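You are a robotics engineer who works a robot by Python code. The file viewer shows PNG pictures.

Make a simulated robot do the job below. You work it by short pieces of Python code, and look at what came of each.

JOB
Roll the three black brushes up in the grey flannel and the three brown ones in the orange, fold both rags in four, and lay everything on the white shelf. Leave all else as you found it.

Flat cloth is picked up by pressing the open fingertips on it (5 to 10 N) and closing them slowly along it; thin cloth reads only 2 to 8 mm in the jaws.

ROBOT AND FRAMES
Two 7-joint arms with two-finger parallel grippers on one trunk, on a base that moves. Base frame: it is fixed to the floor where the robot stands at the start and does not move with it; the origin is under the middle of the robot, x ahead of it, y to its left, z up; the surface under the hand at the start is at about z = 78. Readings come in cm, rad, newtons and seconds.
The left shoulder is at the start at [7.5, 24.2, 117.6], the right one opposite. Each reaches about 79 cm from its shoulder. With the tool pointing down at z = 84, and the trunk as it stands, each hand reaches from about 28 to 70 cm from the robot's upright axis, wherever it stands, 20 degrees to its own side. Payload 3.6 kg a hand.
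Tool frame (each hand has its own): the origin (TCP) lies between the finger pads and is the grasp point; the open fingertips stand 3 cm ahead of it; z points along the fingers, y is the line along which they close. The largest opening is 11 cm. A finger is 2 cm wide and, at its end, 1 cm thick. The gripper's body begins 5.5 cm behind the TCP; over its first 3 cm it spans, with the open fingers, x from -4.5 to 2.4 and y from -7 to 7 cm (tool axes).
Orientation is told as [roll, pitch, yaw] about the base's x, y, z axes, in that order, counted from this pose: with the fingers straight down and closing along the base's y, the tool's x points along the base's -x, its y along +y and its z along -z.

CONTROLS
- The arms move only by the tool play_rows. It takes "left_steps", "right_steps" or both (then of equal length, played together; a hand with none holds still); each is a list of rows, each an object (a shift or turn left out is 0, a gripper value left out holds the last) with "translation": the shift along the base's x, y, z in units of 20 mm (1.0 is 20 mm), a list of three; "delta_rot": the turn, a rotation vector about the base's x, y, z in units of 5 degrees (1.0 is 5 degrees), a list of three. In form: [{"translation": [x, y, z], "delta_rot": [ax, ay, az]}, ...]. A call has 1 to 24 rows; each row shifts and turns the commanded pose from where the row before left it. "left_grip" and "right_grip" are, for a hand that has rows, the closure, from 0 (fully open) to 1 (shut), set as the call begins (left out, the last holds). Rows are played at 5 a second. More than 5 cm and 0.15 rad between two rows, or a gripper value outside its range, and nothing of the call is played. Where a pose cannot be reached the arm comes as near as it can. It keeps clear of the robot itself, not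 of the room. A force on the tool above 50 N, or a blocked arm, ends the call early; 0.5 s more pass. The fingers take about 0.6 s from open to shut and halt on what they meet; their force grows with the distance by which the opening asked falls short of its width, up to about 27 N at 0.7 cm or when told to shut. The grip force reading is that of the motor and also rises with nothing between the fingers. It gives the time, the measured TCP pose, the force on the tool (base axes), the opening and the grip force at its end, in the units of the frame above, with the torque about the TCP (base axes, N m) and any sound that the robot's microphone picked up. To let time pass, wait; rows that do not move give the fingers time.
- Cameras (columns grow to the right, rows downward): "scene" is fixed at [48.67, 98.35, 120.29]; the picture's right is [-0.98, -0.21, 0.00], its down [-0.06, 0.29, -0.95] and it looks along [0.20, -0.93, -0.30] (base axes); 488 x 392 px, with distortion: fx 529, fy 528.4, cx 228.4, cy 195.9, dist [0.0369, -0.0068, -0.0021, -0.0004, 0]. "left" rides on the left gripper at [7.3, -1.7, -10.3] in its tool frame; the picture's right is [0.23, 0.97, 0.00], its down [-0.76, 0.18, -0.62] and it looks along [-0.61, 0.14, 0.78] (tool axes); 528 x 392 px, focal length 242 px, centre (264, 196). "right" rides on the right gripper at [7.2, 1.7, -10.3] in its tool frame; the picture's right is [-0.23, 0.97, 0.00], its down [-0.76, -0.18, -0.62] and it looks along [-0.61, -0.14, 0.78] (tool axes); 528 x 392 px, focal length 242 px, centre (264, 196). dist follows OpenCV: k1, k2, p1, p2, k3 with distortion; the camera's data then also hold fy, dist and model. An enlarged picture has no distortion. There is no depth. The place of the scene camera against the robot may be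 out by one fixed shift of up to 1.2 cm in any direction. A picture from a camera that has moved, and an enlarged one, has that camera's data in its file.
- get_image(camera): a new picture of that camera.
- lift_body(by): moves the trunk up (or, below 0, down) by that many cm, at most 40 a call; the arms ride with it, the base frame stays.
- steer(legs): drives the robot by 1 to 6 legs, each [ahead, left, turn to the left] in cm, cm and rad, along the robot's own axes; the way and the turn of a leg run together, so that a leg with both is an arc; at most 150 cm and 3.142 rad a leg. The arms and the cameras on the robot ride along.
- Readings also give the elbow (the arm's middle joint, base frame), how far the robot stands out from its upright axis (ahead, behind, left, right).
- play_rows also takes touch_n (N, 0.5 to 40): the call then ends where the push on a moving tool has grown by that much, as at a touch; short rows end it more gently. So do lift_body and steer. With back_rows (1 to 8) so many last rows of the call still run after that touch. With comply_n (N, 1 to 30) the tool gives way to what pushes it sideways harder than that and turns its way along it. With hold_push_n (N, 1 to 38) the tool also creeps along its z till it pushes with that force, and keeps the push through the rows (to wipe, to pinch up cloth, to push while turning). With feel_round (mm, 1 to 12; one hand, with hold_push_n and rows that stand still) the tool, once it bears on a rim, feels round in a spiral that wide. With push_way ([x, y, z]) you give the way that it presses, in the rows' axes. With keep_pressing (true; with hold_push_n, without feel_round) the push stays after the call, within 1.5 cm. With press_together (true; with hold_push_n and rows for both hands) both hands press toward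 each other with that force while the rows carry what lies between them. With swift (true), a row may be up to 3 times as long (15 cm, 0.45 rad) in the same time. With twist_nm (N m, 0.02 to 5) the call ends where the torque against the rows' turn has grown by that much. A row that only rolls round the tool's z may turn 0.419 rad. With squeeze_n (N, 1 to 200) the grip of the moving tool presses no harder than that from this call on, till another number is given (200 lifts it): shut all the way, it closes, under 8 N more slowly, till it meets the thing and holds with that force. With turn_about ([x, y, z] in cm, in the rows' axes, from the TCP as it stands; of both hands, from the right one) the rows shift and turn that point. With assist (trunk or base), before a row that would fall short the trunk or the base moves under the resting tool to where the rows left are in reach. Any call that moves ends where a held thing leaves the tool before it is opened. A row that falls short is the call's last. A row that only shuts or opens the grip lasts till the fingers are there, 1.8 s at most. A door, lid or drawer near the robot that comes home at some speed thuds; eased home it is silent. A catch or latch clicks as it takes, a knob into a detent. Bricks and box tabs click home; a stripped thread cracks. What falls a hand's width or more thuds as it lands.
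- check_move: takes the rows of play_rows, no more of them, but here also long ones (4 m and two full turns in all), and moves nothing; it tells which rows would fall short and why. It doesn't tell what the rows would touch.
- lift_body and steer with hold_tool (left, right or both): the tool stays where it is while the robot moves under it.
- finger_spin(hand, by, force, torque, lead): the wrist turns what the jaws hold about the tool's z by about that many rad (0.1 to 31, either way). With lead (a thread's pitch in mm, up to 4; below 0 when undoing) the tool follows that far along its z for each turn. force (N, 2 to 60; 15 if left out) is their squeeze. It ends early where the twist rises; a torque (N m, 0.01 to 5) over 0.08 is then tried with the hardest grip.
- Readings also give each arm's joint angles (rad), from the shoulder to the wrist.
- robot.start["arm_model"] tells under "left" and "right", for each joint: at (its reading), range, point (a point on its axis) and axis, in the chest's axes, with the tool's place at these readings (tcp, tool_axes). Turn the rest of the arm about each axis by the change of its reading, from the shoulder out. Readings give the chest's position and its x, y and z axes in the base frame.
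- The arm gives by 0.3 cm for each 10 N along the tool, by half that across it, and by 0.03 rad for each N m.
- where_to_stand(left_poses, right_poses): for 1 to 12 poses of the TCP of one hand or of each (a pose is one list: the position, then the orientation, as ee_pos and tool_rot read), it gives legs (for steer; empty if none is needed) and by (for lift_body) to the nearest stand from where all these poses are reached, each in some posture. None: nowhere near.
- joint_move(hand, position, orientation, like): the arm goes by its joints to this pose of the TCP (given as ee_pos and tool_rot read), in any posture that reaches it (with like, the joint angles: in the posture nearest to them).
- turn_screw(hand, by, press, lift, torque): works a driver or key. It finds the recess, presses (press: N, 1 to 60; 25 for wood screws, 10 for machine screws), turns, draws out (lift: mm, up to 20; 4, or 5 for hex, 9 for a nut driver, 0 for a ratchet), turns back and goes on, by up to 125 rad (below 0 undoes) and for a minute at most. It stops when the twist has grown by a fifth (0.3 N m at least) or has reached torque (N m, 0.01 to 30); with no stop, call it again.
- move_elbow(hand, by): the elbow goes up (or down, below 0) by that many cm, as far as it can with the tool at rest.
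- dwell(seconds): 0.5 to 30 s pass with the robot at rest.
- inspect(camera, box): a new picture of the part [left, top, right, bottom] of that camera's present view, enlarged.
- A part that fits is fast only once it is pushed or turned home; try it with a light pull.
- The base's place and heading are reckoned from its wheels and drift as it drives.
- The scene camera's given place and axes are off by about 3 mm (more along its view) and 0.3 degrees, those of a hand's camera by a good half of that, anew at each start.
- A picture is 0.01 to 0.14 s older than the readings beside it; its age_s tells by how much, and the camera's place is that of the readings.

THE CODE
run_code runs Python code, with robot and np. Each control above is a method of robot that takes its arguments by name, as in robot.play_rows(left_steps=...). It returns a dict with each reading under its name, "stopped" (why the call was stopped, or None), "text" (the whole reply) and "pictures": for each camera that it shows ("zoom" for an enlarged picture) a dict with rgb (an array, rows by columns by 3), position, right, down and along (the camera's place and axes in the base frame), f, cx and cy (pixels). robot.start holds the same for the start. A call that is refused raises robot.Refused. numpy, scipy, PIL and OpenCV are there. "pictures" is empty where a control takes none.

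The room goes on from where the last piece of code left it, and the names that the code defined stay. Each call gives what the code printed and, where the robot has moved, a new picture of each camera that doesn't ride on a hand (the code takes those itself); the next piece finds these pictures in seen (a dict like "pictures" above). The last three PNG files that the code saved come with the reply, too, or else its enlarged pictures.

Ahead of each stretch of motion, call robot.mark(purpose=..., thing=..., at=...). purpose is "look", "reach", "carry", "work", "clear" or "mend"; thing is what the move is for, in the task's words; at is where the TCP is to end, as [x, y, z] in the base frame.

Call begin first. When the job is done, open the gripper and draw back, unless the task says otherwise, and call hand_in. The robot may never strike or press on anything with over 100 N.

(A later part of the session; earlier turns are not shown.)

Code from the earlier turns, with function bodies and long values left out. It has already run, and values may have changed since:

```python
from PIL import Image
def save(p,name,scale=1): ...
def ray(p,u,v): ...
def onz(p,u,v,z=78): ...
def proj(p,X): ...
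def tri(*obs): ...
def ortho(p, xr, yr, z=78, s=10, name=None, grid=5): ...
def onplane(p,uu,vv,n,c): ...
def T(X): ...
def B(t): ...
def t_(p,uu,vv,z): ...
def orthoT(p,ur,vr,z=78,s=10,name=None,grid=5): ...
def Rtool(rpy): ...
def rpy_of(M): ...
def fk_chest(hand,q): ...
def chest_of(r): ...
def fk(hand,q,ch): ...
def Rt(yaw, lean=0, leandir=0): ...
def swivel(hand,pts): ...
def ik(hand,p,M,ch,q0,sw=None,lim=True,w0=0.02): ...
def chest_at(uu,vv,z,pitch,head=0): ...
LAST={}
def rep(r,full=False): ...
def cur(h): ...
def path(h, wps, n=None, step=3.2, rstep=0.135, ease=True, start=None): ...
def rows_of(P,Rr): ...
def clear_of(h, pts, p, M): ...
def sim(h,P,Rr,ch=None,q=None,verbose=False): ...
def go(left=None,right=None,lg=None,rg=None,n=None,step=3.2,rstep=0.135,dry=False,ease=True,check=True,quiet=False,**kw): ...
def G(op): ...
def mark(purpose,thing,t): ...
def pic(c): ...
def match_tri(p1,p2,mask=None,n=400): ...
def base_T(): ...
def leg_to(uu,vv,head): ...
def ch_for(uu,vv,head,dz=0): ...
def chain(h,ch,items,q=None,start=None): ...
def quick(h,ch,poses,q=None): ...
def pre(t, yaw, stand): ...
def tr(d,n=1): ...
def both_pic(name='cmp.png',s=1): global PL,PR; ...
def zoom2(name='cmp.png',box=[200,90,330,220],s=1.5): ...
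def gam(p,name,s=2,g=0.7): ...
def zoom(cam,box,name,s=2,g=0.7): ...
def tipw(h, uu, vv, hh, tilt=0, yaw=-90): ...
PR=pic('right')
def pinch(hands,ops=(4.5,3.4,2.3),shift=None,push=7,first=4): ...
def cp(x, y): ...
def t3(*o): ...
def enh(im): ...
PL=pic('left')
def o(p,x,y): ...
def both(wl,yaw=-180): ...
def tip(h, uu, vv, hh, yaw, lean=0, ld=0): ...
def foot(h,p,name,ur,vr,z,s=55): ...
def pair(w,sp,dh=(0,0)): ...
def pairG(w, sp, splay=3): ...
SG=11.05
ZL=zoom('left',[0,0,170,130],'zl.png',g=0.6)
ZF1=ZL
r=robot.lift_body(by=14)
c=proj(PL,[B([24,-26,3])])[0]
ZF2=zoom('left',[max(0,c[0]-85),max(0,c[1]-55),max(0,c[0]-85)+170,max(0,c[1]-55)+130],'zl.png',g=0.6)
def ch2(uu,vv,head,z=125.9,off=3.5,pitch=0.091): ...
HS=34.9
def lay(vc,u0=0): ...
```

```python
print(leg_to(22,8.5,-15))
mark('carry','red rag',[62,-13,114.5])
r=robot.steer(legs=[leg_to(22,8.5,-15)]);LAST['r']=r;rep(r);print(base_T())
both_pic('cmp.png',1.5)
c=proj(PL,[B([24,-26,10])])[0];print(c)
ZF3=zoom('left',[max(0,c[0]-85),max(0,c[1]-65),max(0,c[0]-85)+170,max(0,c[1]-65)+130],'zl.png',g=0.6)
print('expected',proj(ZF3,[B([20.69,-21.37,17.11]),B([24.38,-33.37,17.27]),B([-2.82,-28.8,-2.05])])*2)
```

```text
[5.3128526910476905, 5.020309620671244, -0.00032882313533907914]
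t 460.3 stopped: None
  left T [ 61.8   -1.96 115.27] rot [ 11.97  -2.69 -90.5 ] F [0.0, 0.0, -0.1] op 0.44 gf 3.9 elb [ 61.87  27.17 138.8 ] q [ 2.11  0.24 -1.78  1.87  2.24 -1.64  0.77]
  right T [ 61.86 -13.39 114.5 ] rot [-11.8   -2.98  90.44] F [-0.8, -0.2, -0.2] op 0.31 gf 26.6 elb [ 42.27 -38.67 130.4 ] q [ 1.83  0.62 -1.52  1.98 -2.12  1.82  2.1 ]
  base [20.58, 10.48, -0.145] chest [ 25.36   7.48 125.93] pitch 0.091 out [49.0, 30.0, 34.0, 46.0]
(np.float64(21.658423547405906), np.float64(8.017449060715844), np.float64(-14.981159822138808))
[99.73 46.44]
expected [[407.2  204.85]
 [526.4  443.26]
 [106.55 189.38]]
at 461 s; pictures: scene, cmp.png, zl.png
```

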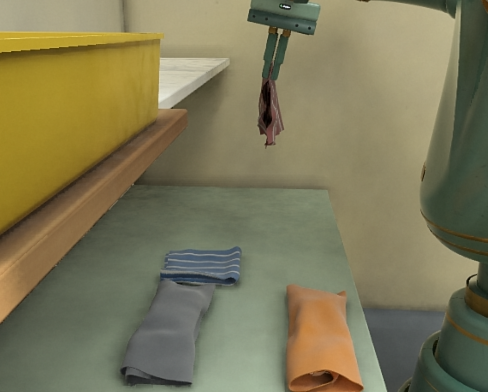

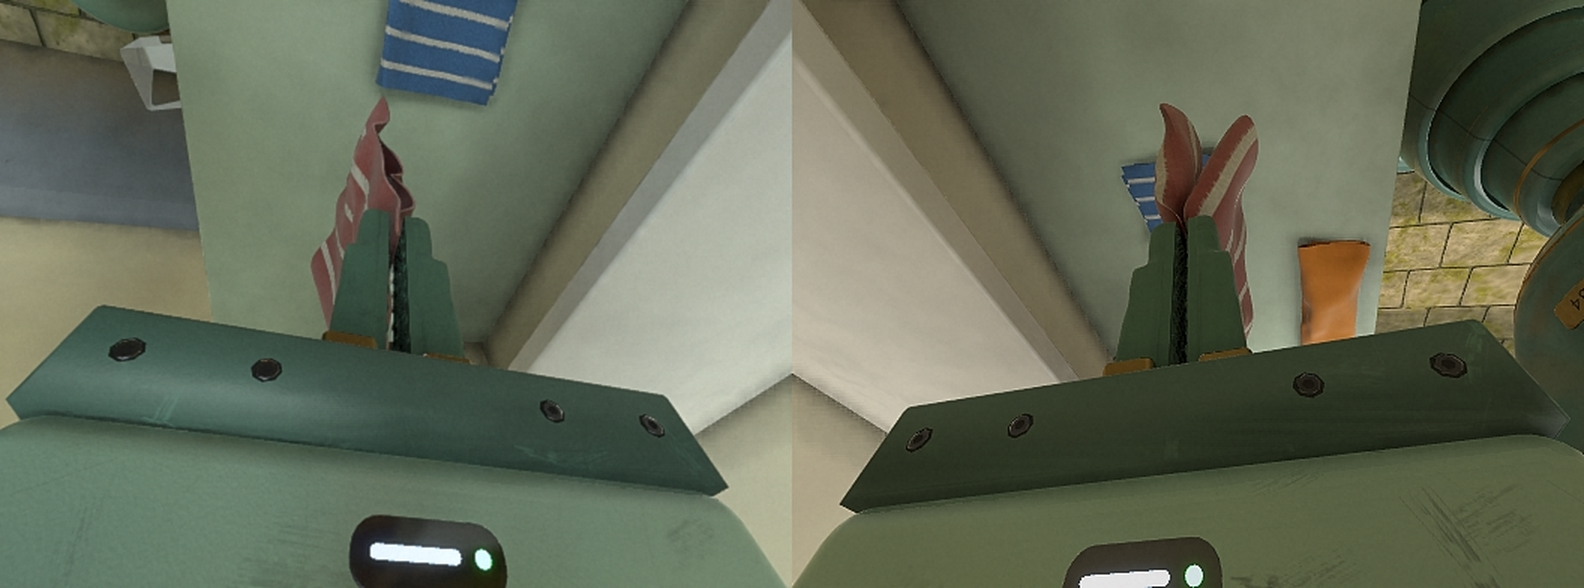

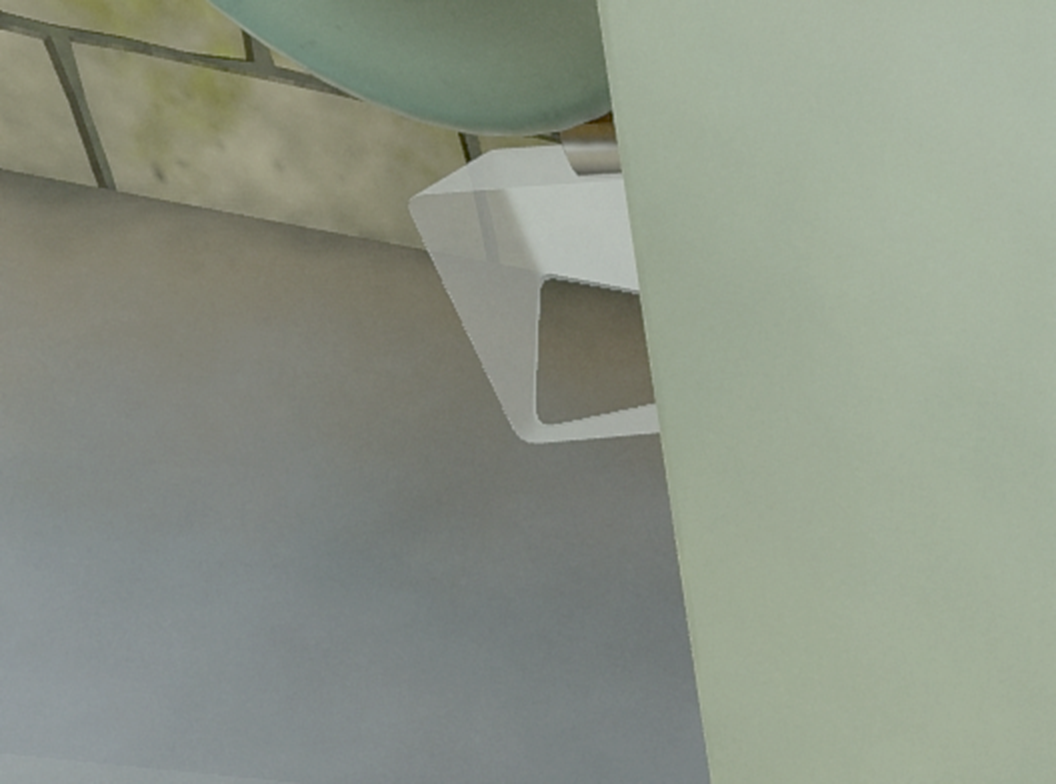

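```python
ZS=zoom('scene',[236,76,304,152],'zs.png',g=0.55)
up=[(64.5,-10,HS+9,-90,20,0),(70,-12,HS+14.5,-90,30,0),(80,-13.5,HS+15.5,-90,42,0)]
go(**pairG(up,SG),dry=True)
go(**pairG(up+lay(-13.8),SG),dry=True)
orthoT(PL,(66,106),(-52,10),113,14,'o1.png',2)
orthoT(PR,(66,106),(-20,44),113,14,'o2.png',2)
```

```text
rows 10
left sim: err 0.00 shelf 10.4 wall 43.2 end q [ 2.22  0.02 -1.74  1.22  1.98 -1.77  0.4 ] elb [ 58.8   21.19 141.96] sw 116
right sim: err 0.00 shelf 9.7 wall 9.3 end q [ 1.96  0.53 -1.41  1.47 -2.23  1.56  1.82] elb [ 43.39 -36.26 134.62] sw 86
check: every row is in reach
rows 18
left sim: err 0.00 shelf 5.0 wall 42.9 end q [ 2.04  0.04 -1.88  1.4   1.79 -1.59  0.55] elb [ 61.52  21.17 136.61] sw 116
right sim: err 0.00 shelf 4.4 wall 9.3 end q [ 1.72  0.6  -1.47  1.63 -2.35  1.4   1.98] elb [ 43.17 -38.28 127.62] sw 87
check: every row is in reach
at 463 s; pictures: scene, zs.png, o1.png, o2.png
```

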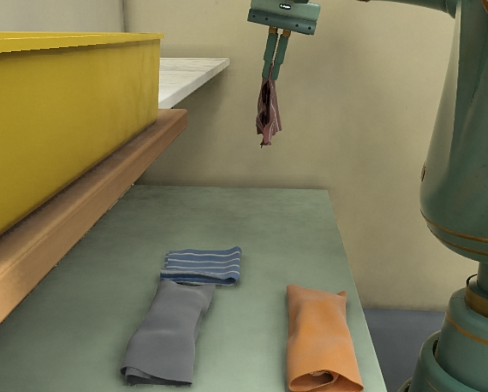

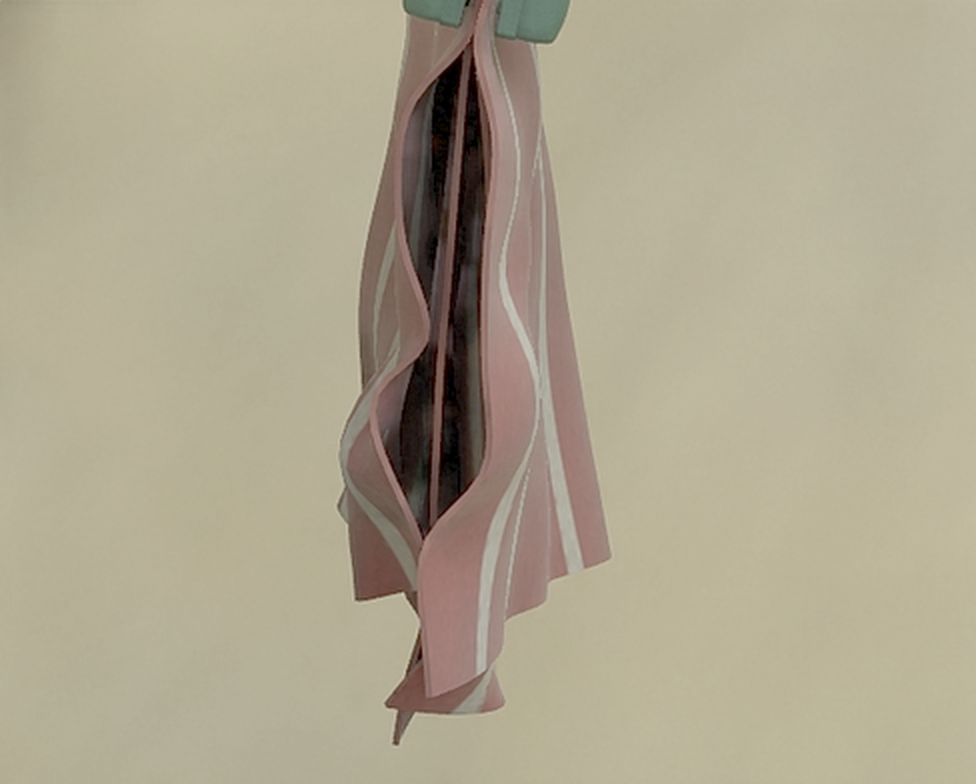

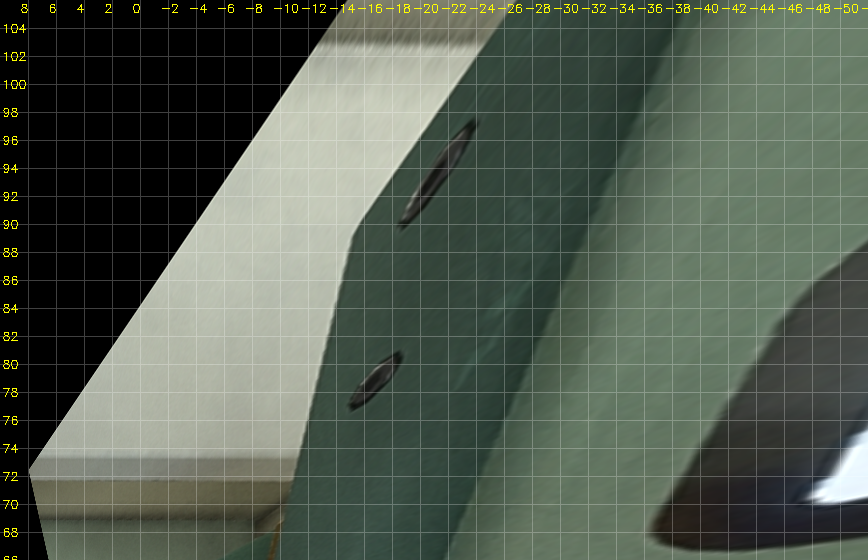

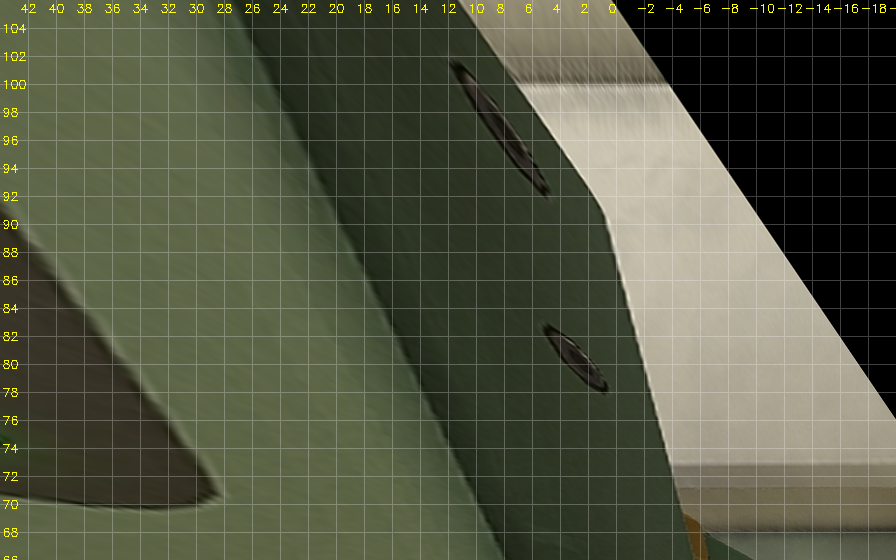

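```python
HS=35.1
def lay(vc,u0=0):
    return [(89.8+u0,vc,HS+13.6,-90,48,0),(88.8+u0,vc,HS+11.0,-90,48,0),(85.2+u0,vc,HS+6.8,-90,45,0),(81.4+u0,vc,HS+3.1,-90,41,0),(79.0+u0,vc,HS+1.6,-90,38,0)]
up=[(64.5,-10,HS+9.5,-90,20,0),(70,-12,HS+15,-90,30,0),(80,-13.5,HS+15.8,-90,42,0)]
go(**pairG(up+lay(-13.8),SG),dry=True)
mark('carry','red rag',pairG(lay(-13.8),SG)['right'][-1][0])
r=go(**pairG(up+lay(-13.8)[:1],SG),step=2.8,quiet=True)
r=go(**pairG(lay(-13.8)[1:],SG),step=2.0)
both_pic('cmp.png',1.5)
ZS=zoom('scene',[150,20,260,110],'zs.png')
```

```text
rows 18
left sim: err 0.00 shelf 5.5 wall 42.9 end q [ 2.06  0.04 -1.88  1.4   1.81 -1.59  0.55] elb [ 61.38  21.19 136.97] sw 117
right sim: err 0.00 shelf 4.8 wall 9.4 end q [ 1.73  0.61 -1.47  1.64 -2.35  1.41  1.98] elb [ 43.07 -38.36 127.87] sw 87
check: every row is in reach
t 469.1 stopped: None
  left T [ 77.18  -8.09 117.71] rot [ 38.22  -2.58 -91.64] F [-0.2, 0.1, 0.1] op 0.44 gf 3.5 elb [ 61.72  21.48 136.2 ] q [ 2.03  0.06 -1.83  1.41  1.78 -1.63  0.57]
  right T [ 77.09 -19.46 116.96] rot [-38.27  -2.41  91.82] F [-0.4, -0.7, 0.0] op 0.31 gf 26.7 elb [ 42.94 -38.46 127.83] q [ 1.73  0.61 -1.47  1.65 -2.35  1.41  1.99]
  base [20.56, 10.46, -0.145] chest [ 25.26   7.42 125.92] pitch 0.091 out [63.0, 30.0, 30.0, 46.0]
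   left joints allow a turn about the tool's z of : [3.491, -2.793]
   right joints allow a turn about the tool's z of : [1.396, -5.236]
at 469 s; pictures: scene, cmp.png, zs.png
```

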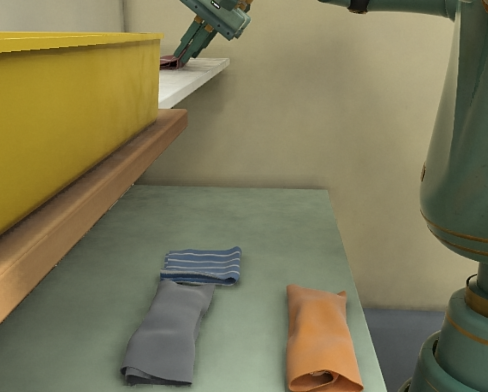

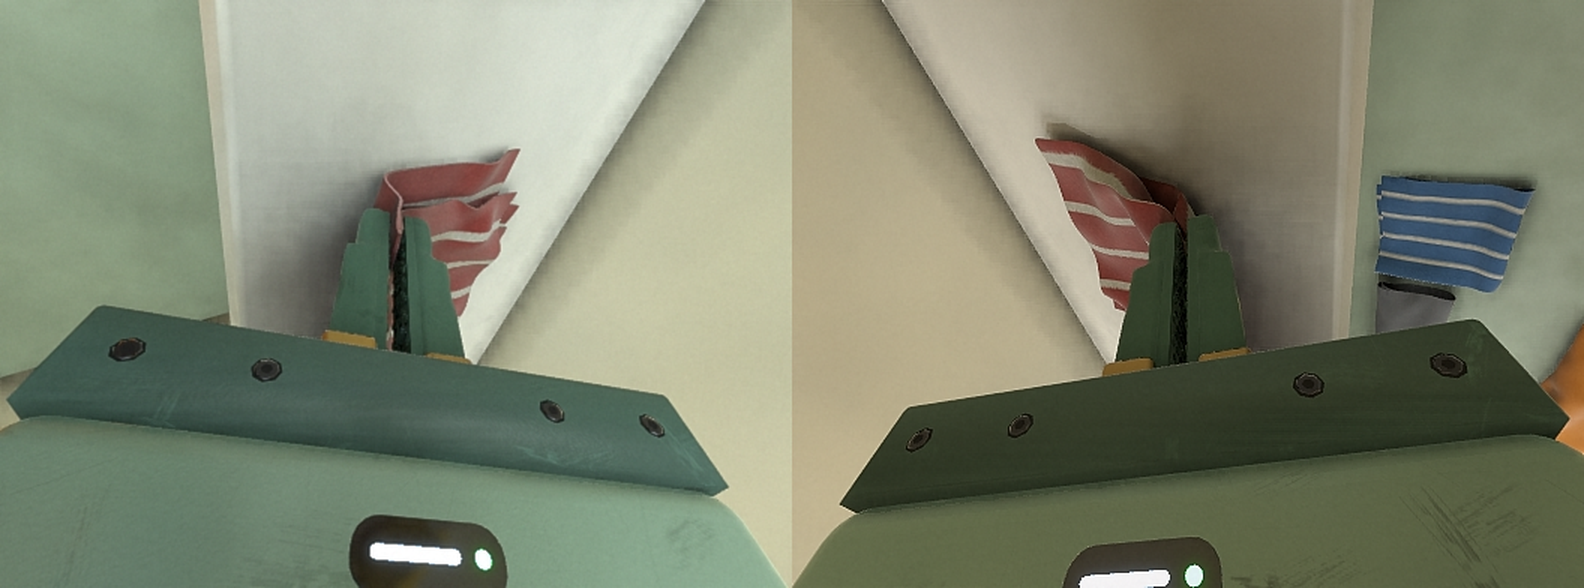

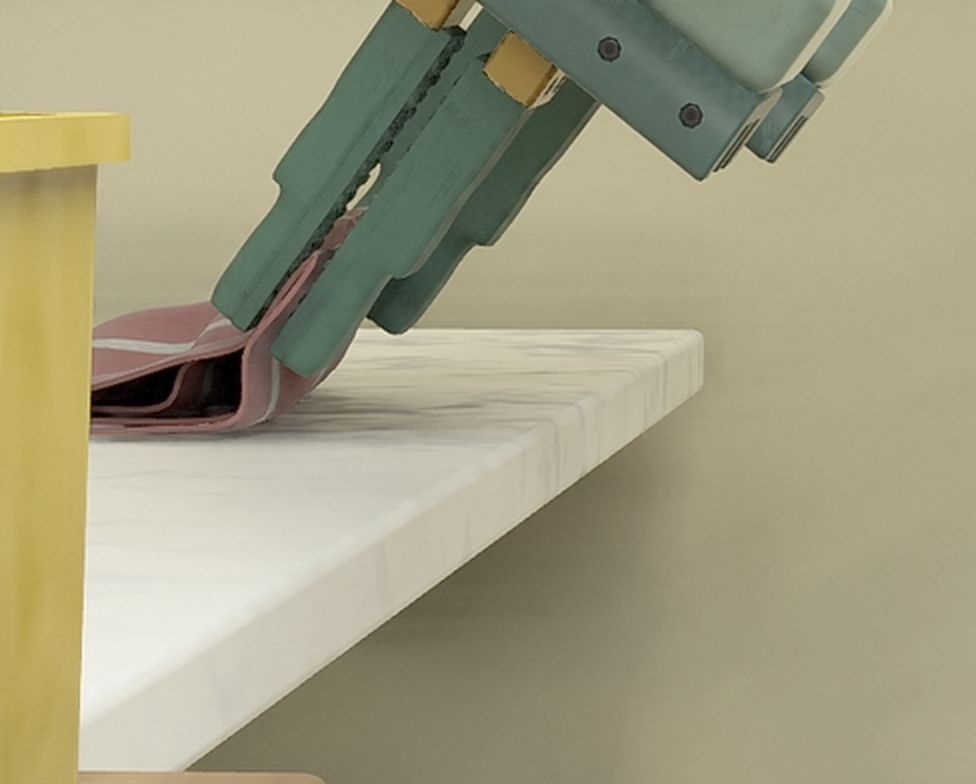

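```python
rep(LAST['r'])
both_pic()
```

```text
t 469.1 stopped: None
  left T [ 77.18  -8.09 117.71] rot [ 38.22  -2.58 -91.64] F [-0.2, 0.1, 0.1] op 0.44 gf 3.5 elb [ 61.72  21.48 136.2 ] q [ 2.03  0.06 -1.83  1.41  1.78 -1.63  0.57]
  right T [ 77.09 -19.46 116.96] rot [-38.27  -2.41  91.82] F [-0.4, -0.7, 0.0] op 0.31 gf 26.7 elb [ 42.94 -38.46 127.83] q [ 1.73  0.61 -1.47  1.65 -2.35  1.41  1.99]
  base [20.56, 10.46, -0.145] chest [ 25.26   7.42 125.92] pitch 0.091 out [63.0, 30.0, 30.0, 46.0]
   left joints allow a turn about the tool's z of : [3.491, -2.793]
   right joints allow a turn about the tool's z of : [1.396, -5.236]
at 469 s; pictures: cmp.png
```

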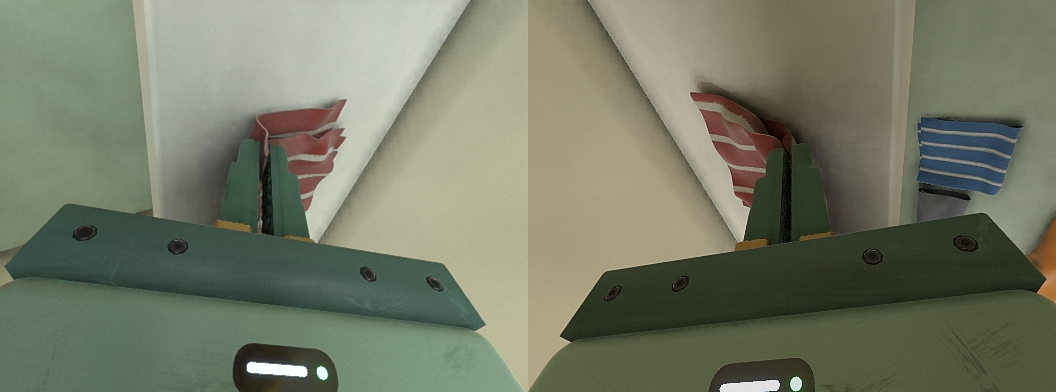

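```python
w3=[(78.7,-13.8,HS+1.15,-90,37,0),(75.7,-13.8,HS+1.7,-90,33,0),(73,-13.8,HS+4.6,-90,22,0)]
g=pairG(w3,SG)
mark('clear','red rag',g['left'][-1][0])
go(**g,n=8,lg=G(1.7),rg=G(1.7))
both_pic(s=1.5)
```

```text
t 471.2 stopped: None
  left T [ 71.83  -8.06 121.06] rot [ 21.89  -3.09 -91.47] F [-0.5, 0.2, -0.2] op 1.73 gf 0.1 elb [ 60.94  21.78 138.28] q [ 2.09  0.06 -1.73  1.37  2.18 -1.77  0.52]
  right T [ 71.86 -19.43 120.33] rot [-22.    -2.92  91.13] F [-0.1, -0.1, 0.0] op 1.7 gf 0.1 elb [ 42.47 -37.99 132.1 ] q [ 1.89  0.6  -1.5   1.61 -2.13  1.74  1.79]
  base [20.56, 10.46, -0.145] chest [ 25.25   7.43 125.92] pitch 0.091 out [59.0, 30.0, 30.0, 46.0]
   left joints allow a turn about the tool's z of : [4.014, -2.967]
   right joints allow a turn about the tool's z of : [1.571, -4.887]
at 471 s; pictures: scene, cmp.png
```

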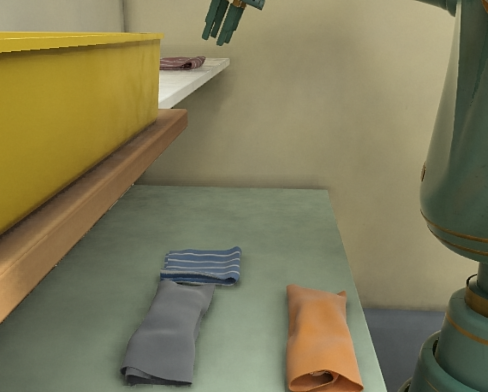

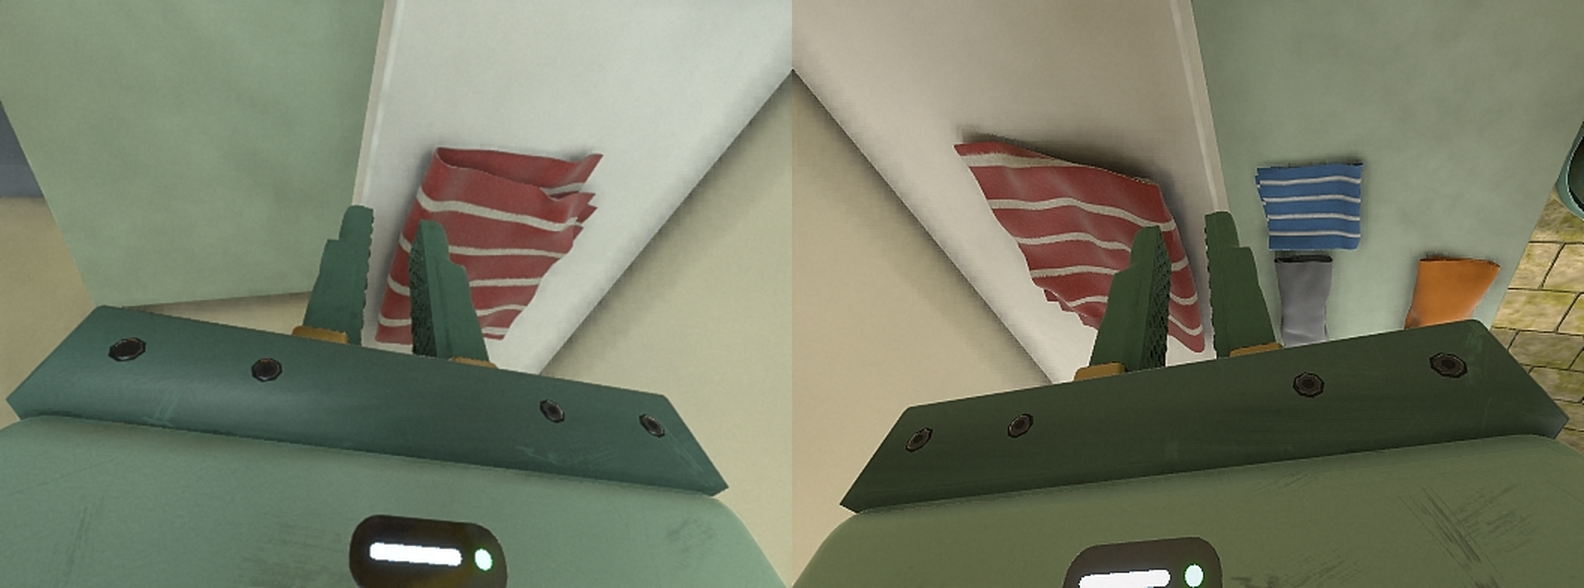

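```python
orthoT(PL,(72,96),(-26,-2),78.3+HS,28,'a.png',2)
orthoT(PR,(72,96),(-26,-2),78.3+HS,28,'b.png',2)
Image.fromarray(np.hstack([np.array(Image.open(n).convert('RGB')) for n in ('a.png','b.png')])).save('c.png')
zl=zoom('left',[235,80,425,240],'a.png'); zr=zoom('right',[95,80,295,240],'b.png')
```

```text
at 471 s; pictures: c.png, a.png, b.png
```

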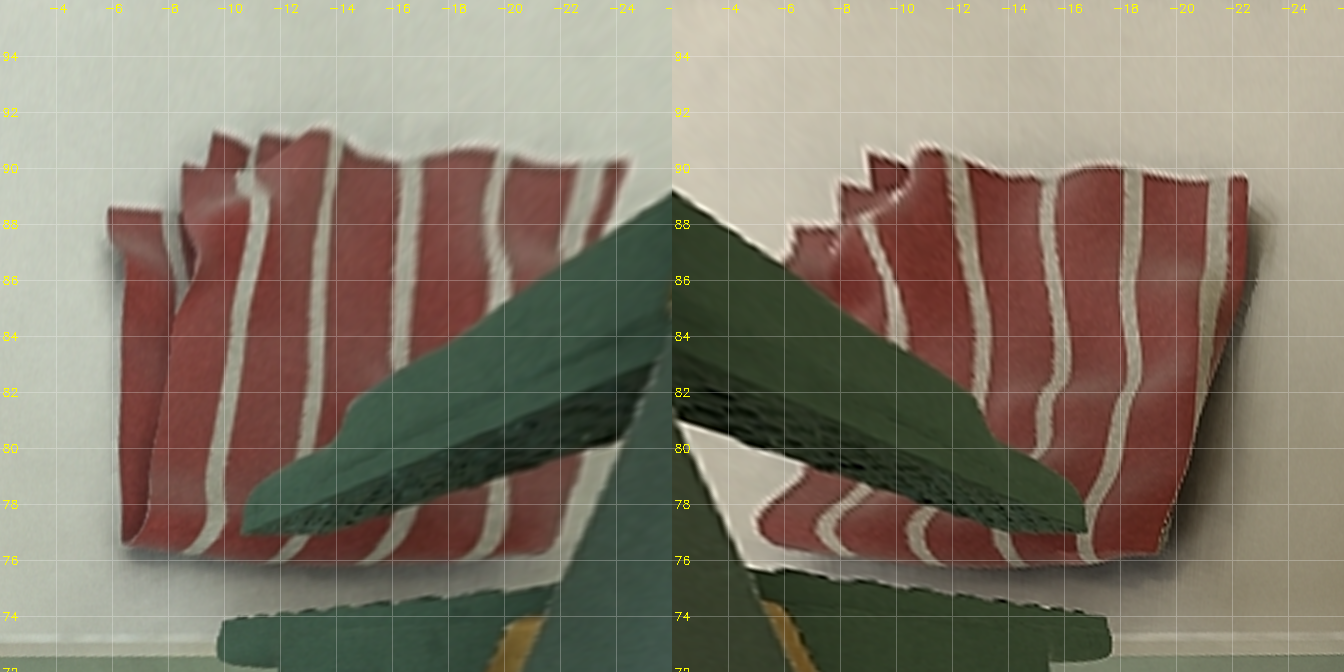

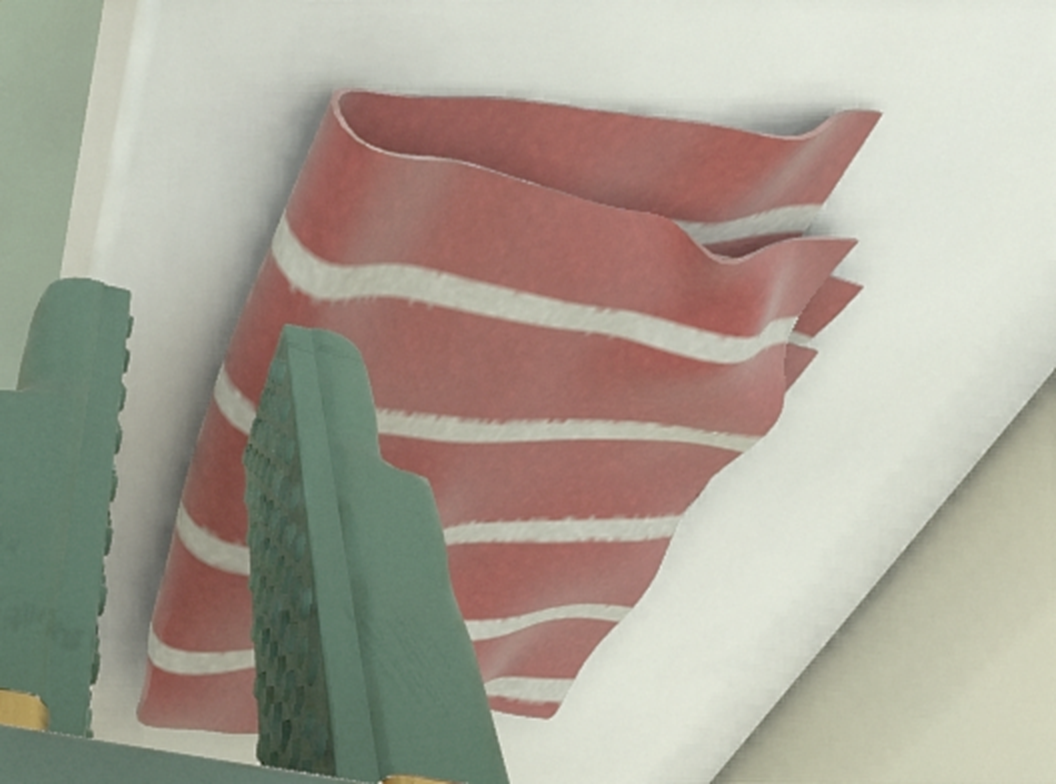

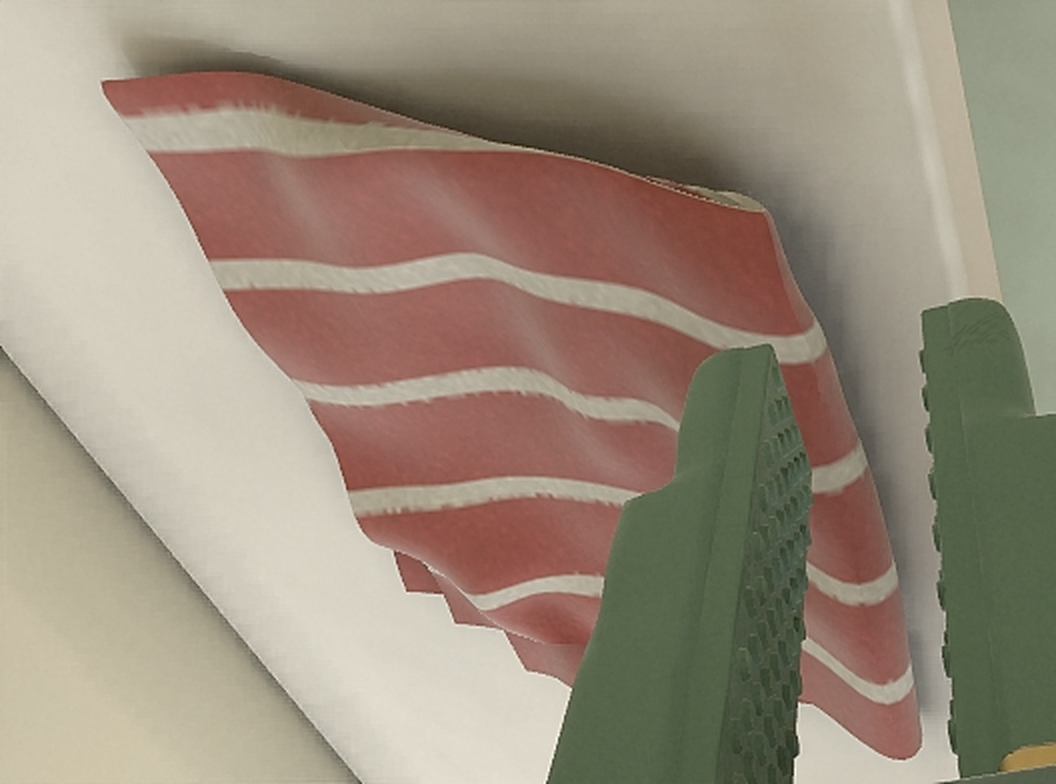

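```python
for nm,a,b in (('A',(881,112),(527,669)),('B',(857,239),(455,623)),('C',(862,287),(405,591)),('foldfar',(556,716),(102,82)),('noseL',(338,92),(915,757)),('noseR',(140,720),(768,212))):
    try: print(nm,t3(zl,o(zl,*a),zr,o(zr,*b)))
    except Exception as e: print(nm,e)
zl2=zoom('left',[350,90,415,165],'a.png'); zr2=zoom('right',[150,175,215,230],'b.png')
zs=zoom('scene',[155,45,235,85],'c.png')
```

```text
A too many values to unpack (expected 3)
B too many values to unpack (expected 3)
C too many values to unpack (expected 3)
foldfar too many values to unpack (expected 3)
noseL too many values to unpack (expected 3)
noseR too many values to unpack (expected 3)
at 471 s; pictures: a.png, b.png, c.png
```

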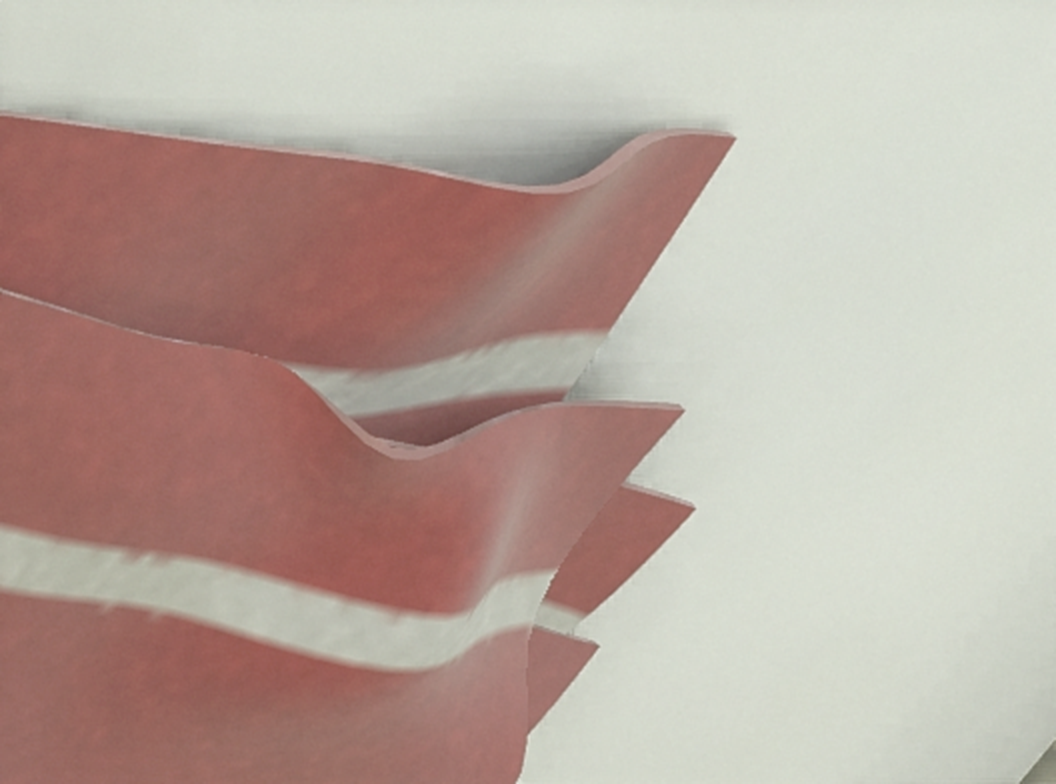

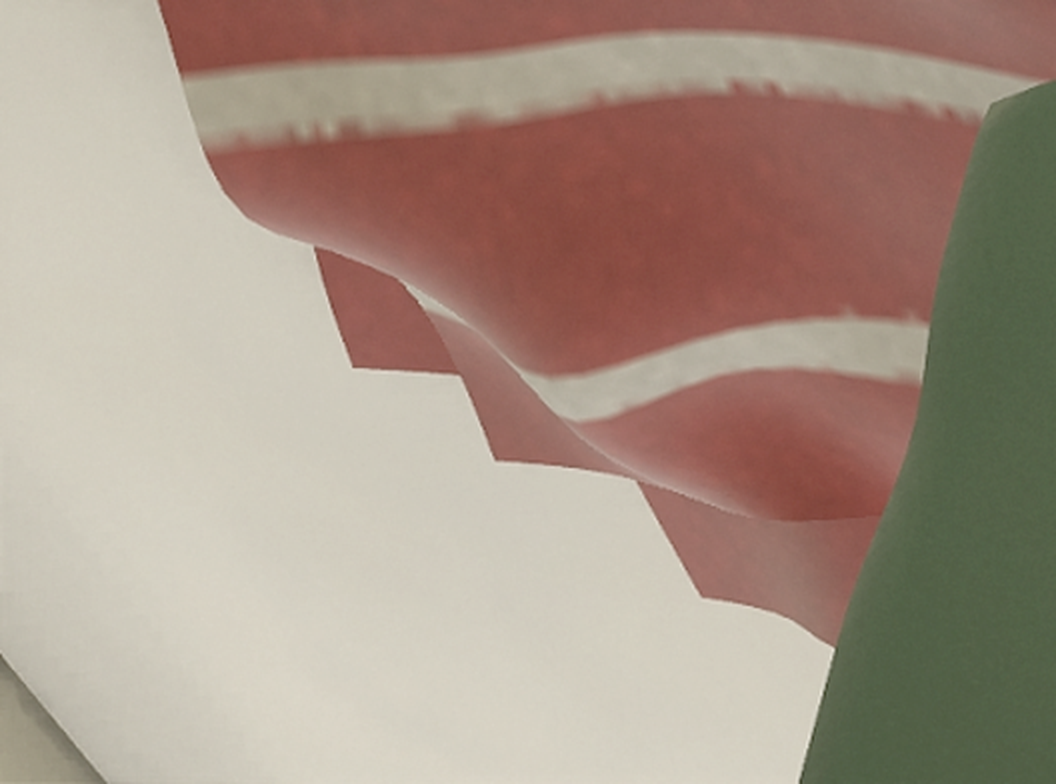

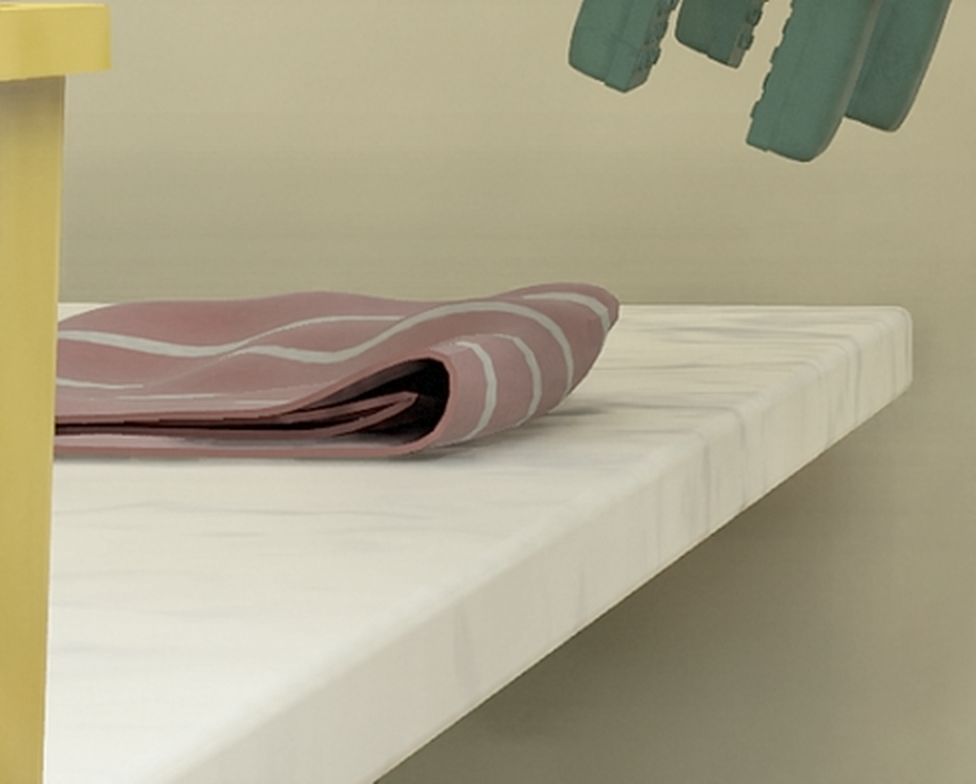

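```python
for nm,a,b in (('A',(736,137),(702,597)),('B',(685,408),(495,460)),('C',(696,508),(353,367))):
    print(nm,t3(o(zl2,*a),o(zr2,*b)),T(onz(zl2,a[0]/2,a[1]/2,113)))
for zz in (113,113.5,114): print('D',T(onz(zl2,300,322.5,zz)))
for nm,a,b in (('foldfar',(556,716),(102,82)),('noseL',(338,92),(915,757)),('noseR',(140,720),(768,212))):
    print(nm,t3(o(zl,*a),o(zr,*b)))
print(PL['position'],T(PL['position']),T(PR['position']))
```

```text
A (array([ 88.46,  -5.83, 113.29]), [0.24, 0.24]) [ 89.27  -6.01 113.  ]
B (array([ 89.2 ,  -8.19, 113.88]), [0.24, 0.24]) [ 90.92  -8.75 113.  ]
C (array([ 90.23,  -9.25, 113.9 ]), [0.25, 0.25]) [ 92.09  -9.91 113.  ]
D [ 92.02 -11.66 113.  ]
D [ 91.25 -11.32 113.5 ]
D [ 90.48 -10.97 114.  ]
foldfar (array([ 88.65, -22.71, 114.35]), [0.28, 0.28])
noseL (array([ 76.24,  -6.15, 114.08]), [0.02, 0.02])
noseR (array([ 75.55, -19.88, 114.66]), [0.11, 0.11])
[ 66.14   7.55 129.54] [ 66.57  -0.19 129.54] [ 66.49 -27.09 128.89]
at 471 s; pictures: none, as the robot has not moved
```

```python
Lw=[tip('left',81,-10,HS+6.5,-90,30,-8),tip('left',89.5,-12.3,HS+3.6,-90,36,-12),tip('left',90.4,-12.5,HS+2.0,-90,36,-12)]
Rw=[tip('right',66,-20,HS+5.5,-270,14,0),tip('right',60,-17,HS+2,-270,6,0)]
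go(left=Lw,right=Rw,dry=2)
go(left=Lw+[tip('left',90.4,-12.5,HS-0.2,-90,36,-12)],dry=True)
```

```text
rows 7
[ 71.83  -8.06 121.06] [ 2.09  0.06 -1.73  1.36  2.18 -1.77  0.52] elb [ 60.9   21.76 138.3 ] sw 111 e 0.00 shelf 12.5 wall 43.0
[ 73.36  -8.39 121.71] [ 2.08  0.05 -1.73  1.3   2.16 -1.77  0.48] elb [ 60.82  21.28 138.14] sw 110 e 0.00 shelf 12.1 wall 42.7
[ 76.4   -9.06 122.5 ] [ 2.06  0.01 -1.72  1.18  2.09 -1.75  0.39] elb [ 60.69  20.15 137.56] sw 110 e 0.00 shelf 11.5 wall 42.1
[ 79.37  -9.76 122.75] [ 2.03 -0.03 -1.72  1.05  2.01 -1.71  0.3 ] elb [ 60.51  18.79 136.69] sw 109 e 0.00 shelf 10.8 wall 41.4
[ 82.5  -10.55 122.32] [ 1.99 -0.09 -1.72  0.88  1.94 -1.64  0.18] elb [ 60.28  17.12 135.3 ] sw 107 e 0.00 shelf 10.0 wall 40.8
[ 85.57 -11.37 121.14] [ 1.93 -0.16 -1.73  0.68  1.87 -1.54  0.03] elb [ 59.66  14.86 133.48] sw 106 e 0.00 shelf 8.6 wall 40.1
[ 87.93 -11.97 119.51] [ 1.87 -0.25 -1.74  0.46  1.82 -1.44 -0.12] elb [ 58.61  12.45 131.53] sw 105 e 0.00 shelf 6.7 wall 39.7
[ 88.68 -12.13 118.08] [ 1.83 -0.32 -1.74  0.3   1.81 -1.39 -0.23] elb [ 57.45  10.55 130.12] sw 104 e 0.00 shelf 5.3 wall 39.5
left sim: err 0.00 shelf 5.3 wall 39.5 end q [ 1.83 -0.32 -1.74  0.3   1.81 -1.39 -0.23] elb [ 57.45  10.55 130.12] sw 104
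[ 71.86 -19.43 120.33] [ 1.88  0.6  -1.5   1.61 -2.13  1.73  1.79] elb [ 42.54 -38.05 132.01] sw 89 e 0.00 shelf 11.8 wall 10.5
[ 70.62 -19.75 120.77] [ 1.91  0.62 -1.51  1.64 -2.12  1.77  1.79] elb [ 41.97 -38.45 132.52] sw 90 e 0.00 shelf 13.0 wall 10.0
[ 68.27 -20.08 121.24] [ 1.94  0.65 -1.52  1.7  -2.1   1.84  1.78] elb [ 41.02 -39.08 133.3 ] sw 91 e 0.00 shelf 13.6 wall 9.4
[ 66.08 -20.08 121.36] [ 1.97  0.67 -1.54  1.75 -2.09  1.9   1.79] elb [ 40.34 -39.48 133.89] sw 92 e 0.00 shelf 14.0 wall 9.0
[ 64.05 -19.75 121.19] [ 1.99  0.69 -1.54  1.81 -2.07  1.95  1.8 ] elb [ 39.84 -39.79 134.16] sw 92 e 0.00 shelf 14.3 wall 8.7
[ 62.19 -18.96 120.3 ] [ 1.98  0.7  -1.54  1.86 -2.05  1.97  1.84] elb [ 39.71 -39.98 133.93] sw 93 e 0.00 shelf 14.0 wall 8.5
[ 60.48 -17.74 118.82] [ 1.96  0.69 -1.54  1.92 -2.04  1.98  1.89] elb [ 40.   -39.94 133.36] sw 93 e 0.00 shelf 13.3 wall 8.6
[ 59.69 -17.   117.93] [ 1.94  0.68 -1.54  1.95 -2.04  1.99  1.93] elb [ 40.31 -39.81 132.97] sw 93 e 0.00 shelf 12.9 wall 8.7
right sim: err 0.00 shelf 11.8 wall 8.5 end q [ 1.94  0.68 -1.54  1.95 -2.04  1.99  1.93] elb [ 40.31 -39.81 132.97] sw 93
check: every row is in reach
rows 8
left sim: err 0.00 shelf 3.1 wall 39.5 end q [ 1.81 -0.28 -1.77  0.4   1.78 -1.36 -0.16] elb [ 58.45  11.68 129.4 ] sw 105
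check: every row is in reach
at 471 s; pictures: scene
```

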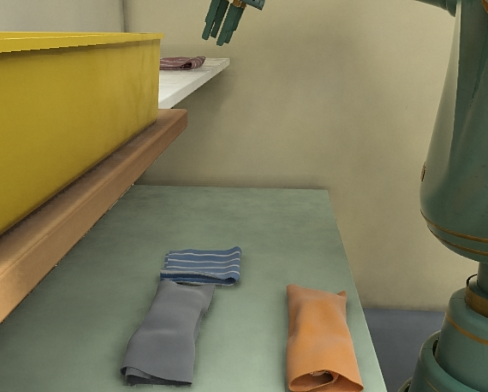

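```python
Lw=[tip('left',81,-10,HS+6.3,-97,32,-8),tip('left',89.3,-12.3,HS+3.4,-105,38,-15),tip('left',90.3,-12.7,HS+2.0,-105,38,-15)]
Rw=[tip('right',66,-20,HS+5.5,-270,14,0),tip('right',60,-17,HS+2,-270,6,0)]
mark('reach','red rag',Lw[-1][0])
go(left=Lw,right=Rw,lg=1.0,n=9,squeeze_n=200)
PL=pic('left');PR=pic('right')
zl3=zoom('left',[190,70,360,200],'a.png')
orthoT(PL,(84,96),(-18,-3),113.4,55,'b.png',1)
P,M=cur('left');print('tip',T(P+3*M[:,2]),[T(P+M@np.array([x,y,3])) for x in (-1,1) for y in (-0.9,0.9)])
```

```text
t 473.5 stopped: None
  left T [ 88.56 -12.24 117.87] rot [  37.99    0.23 -104.48] F [-0.4, 0.1, 0.6] op 0.0 gf 19.1 elb [ 59.59  13.57 130.32] q [ 1.82 -0.21 -1.65  0.55  1.66 -1.39 -0.33]
  right T [ 59.69 -17.02 117.92] rot [-6.02 -0.06 90.04] F [-0.4, -0.2, -0.1] op 1.7 gf 0.2 elb [ 40.23 -39.85 132.9 ] q [ 1.93  0.69 -1.54  1.95 -2.04  1.99  1.93]
  base [20.56, 10.46, -0.145] chest [ 25.26   7.39 125.92] pitch 0.091 out [72.0, 30.0, 30.0, 48.0]
   left joints allow a turn about the tool's z of : [2.618, -3.316]
   right joints allow a turn about the tool's z of : [1.571, -4.887]
tip [ 90.35 -12.7  115.51] [array([ 89.41, -13.49, 114.95]), array([ 90.78, -13.84, 116.06]), array([ 89.91, -11.55, 114.96]), array([ 91.28, -11.91, 116.06])]
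at 473 s; pictures: scene, a.png, b.png
```

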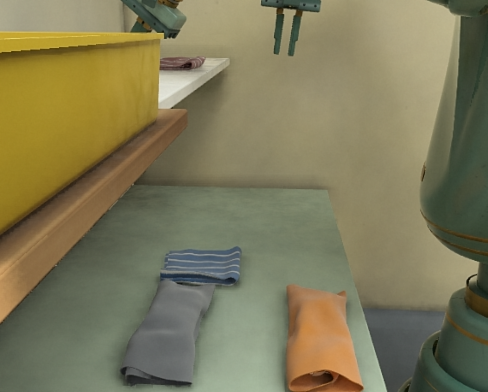

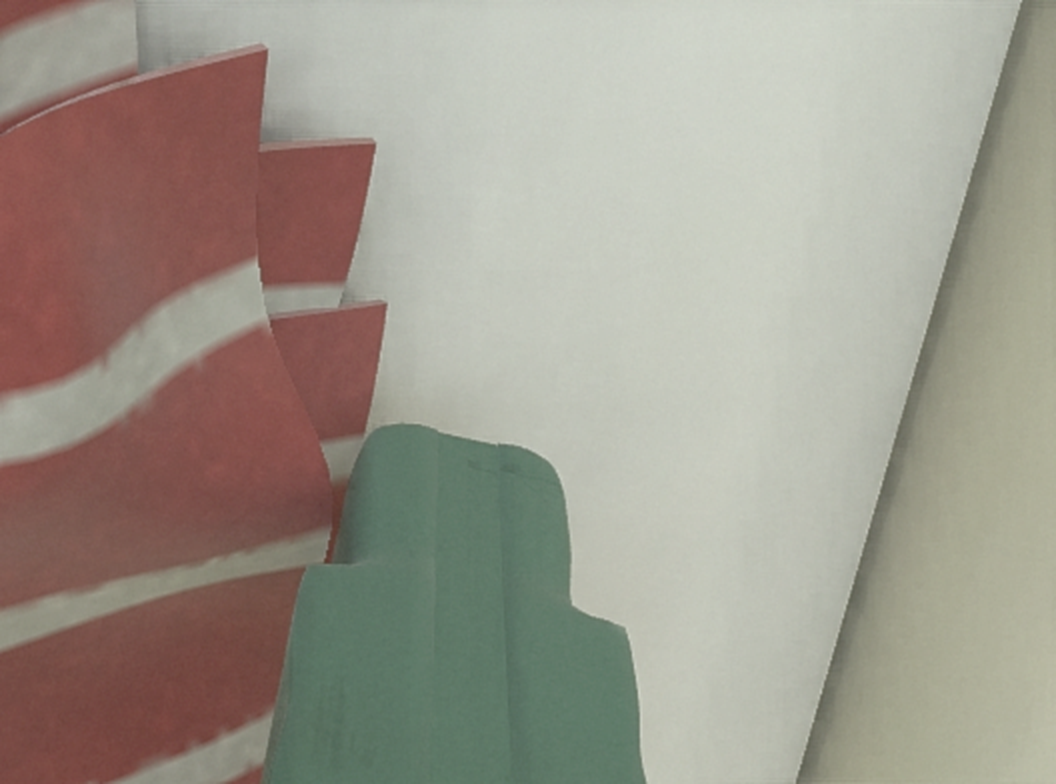

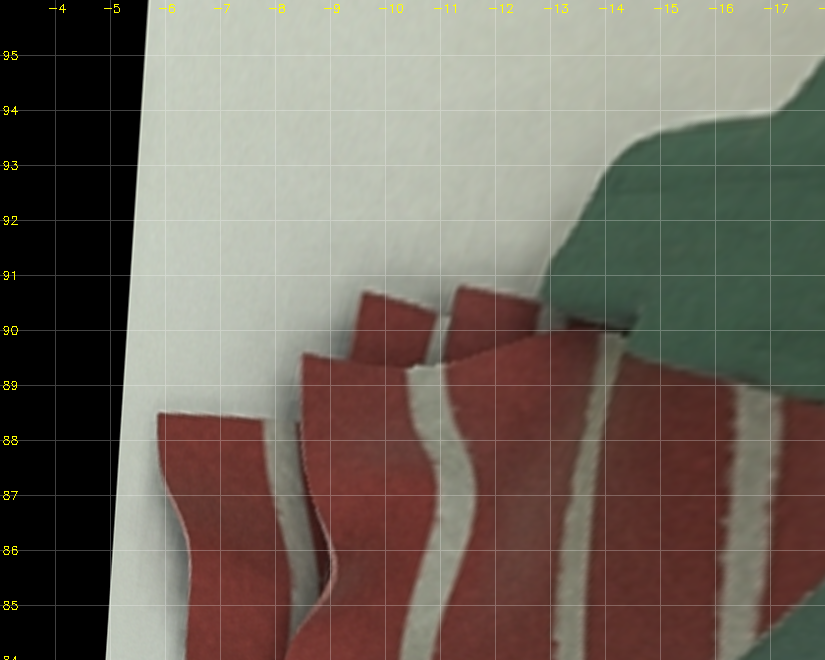

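```python
for nm,a,b in (('B',(685,408),(268,48)),('C',(696,508),(376,142)),('D',(599,645),(387,304))):
    print(nm,t3(o(zl2,*a),o(zl3,*b)))
for nm,a,zz in (('Bedge',(262,280),114),('Bedge2',(331,490),114.3),('Cedge',(342,300),113.7),('Dedge',(365,435),114),('Aedge',(136,30),113.3),('Aedge',(136,70),113.3)):
    print(nm,T(onz(zl3,a[0]/2,a[1]/2,zz)))
```

```text
B (array([ 89.15,  -8.14, 114.21]), [0.01, 0.01])
C (array([ 90.19,  -9.18, 114.23]), [0.0, 0.0])
D (array([ 90.43, -10.96, 114.02]), [0.0, 0.0])
Bedge [ 89.05 -10.27 114.  ]
Bedge2 [ 89.5  -12.67 114.3 ]
Cedge [ 90.11 -10.96 113.7 ]
Dedge [ 90.14 -12.41 114.  ]
Aedge [ 88.44  -8.16 113.3 ]
Aedge [ 88.4   -8.47 113.3 ]
at 473 s; pictures: none, as the robot has not moved
```

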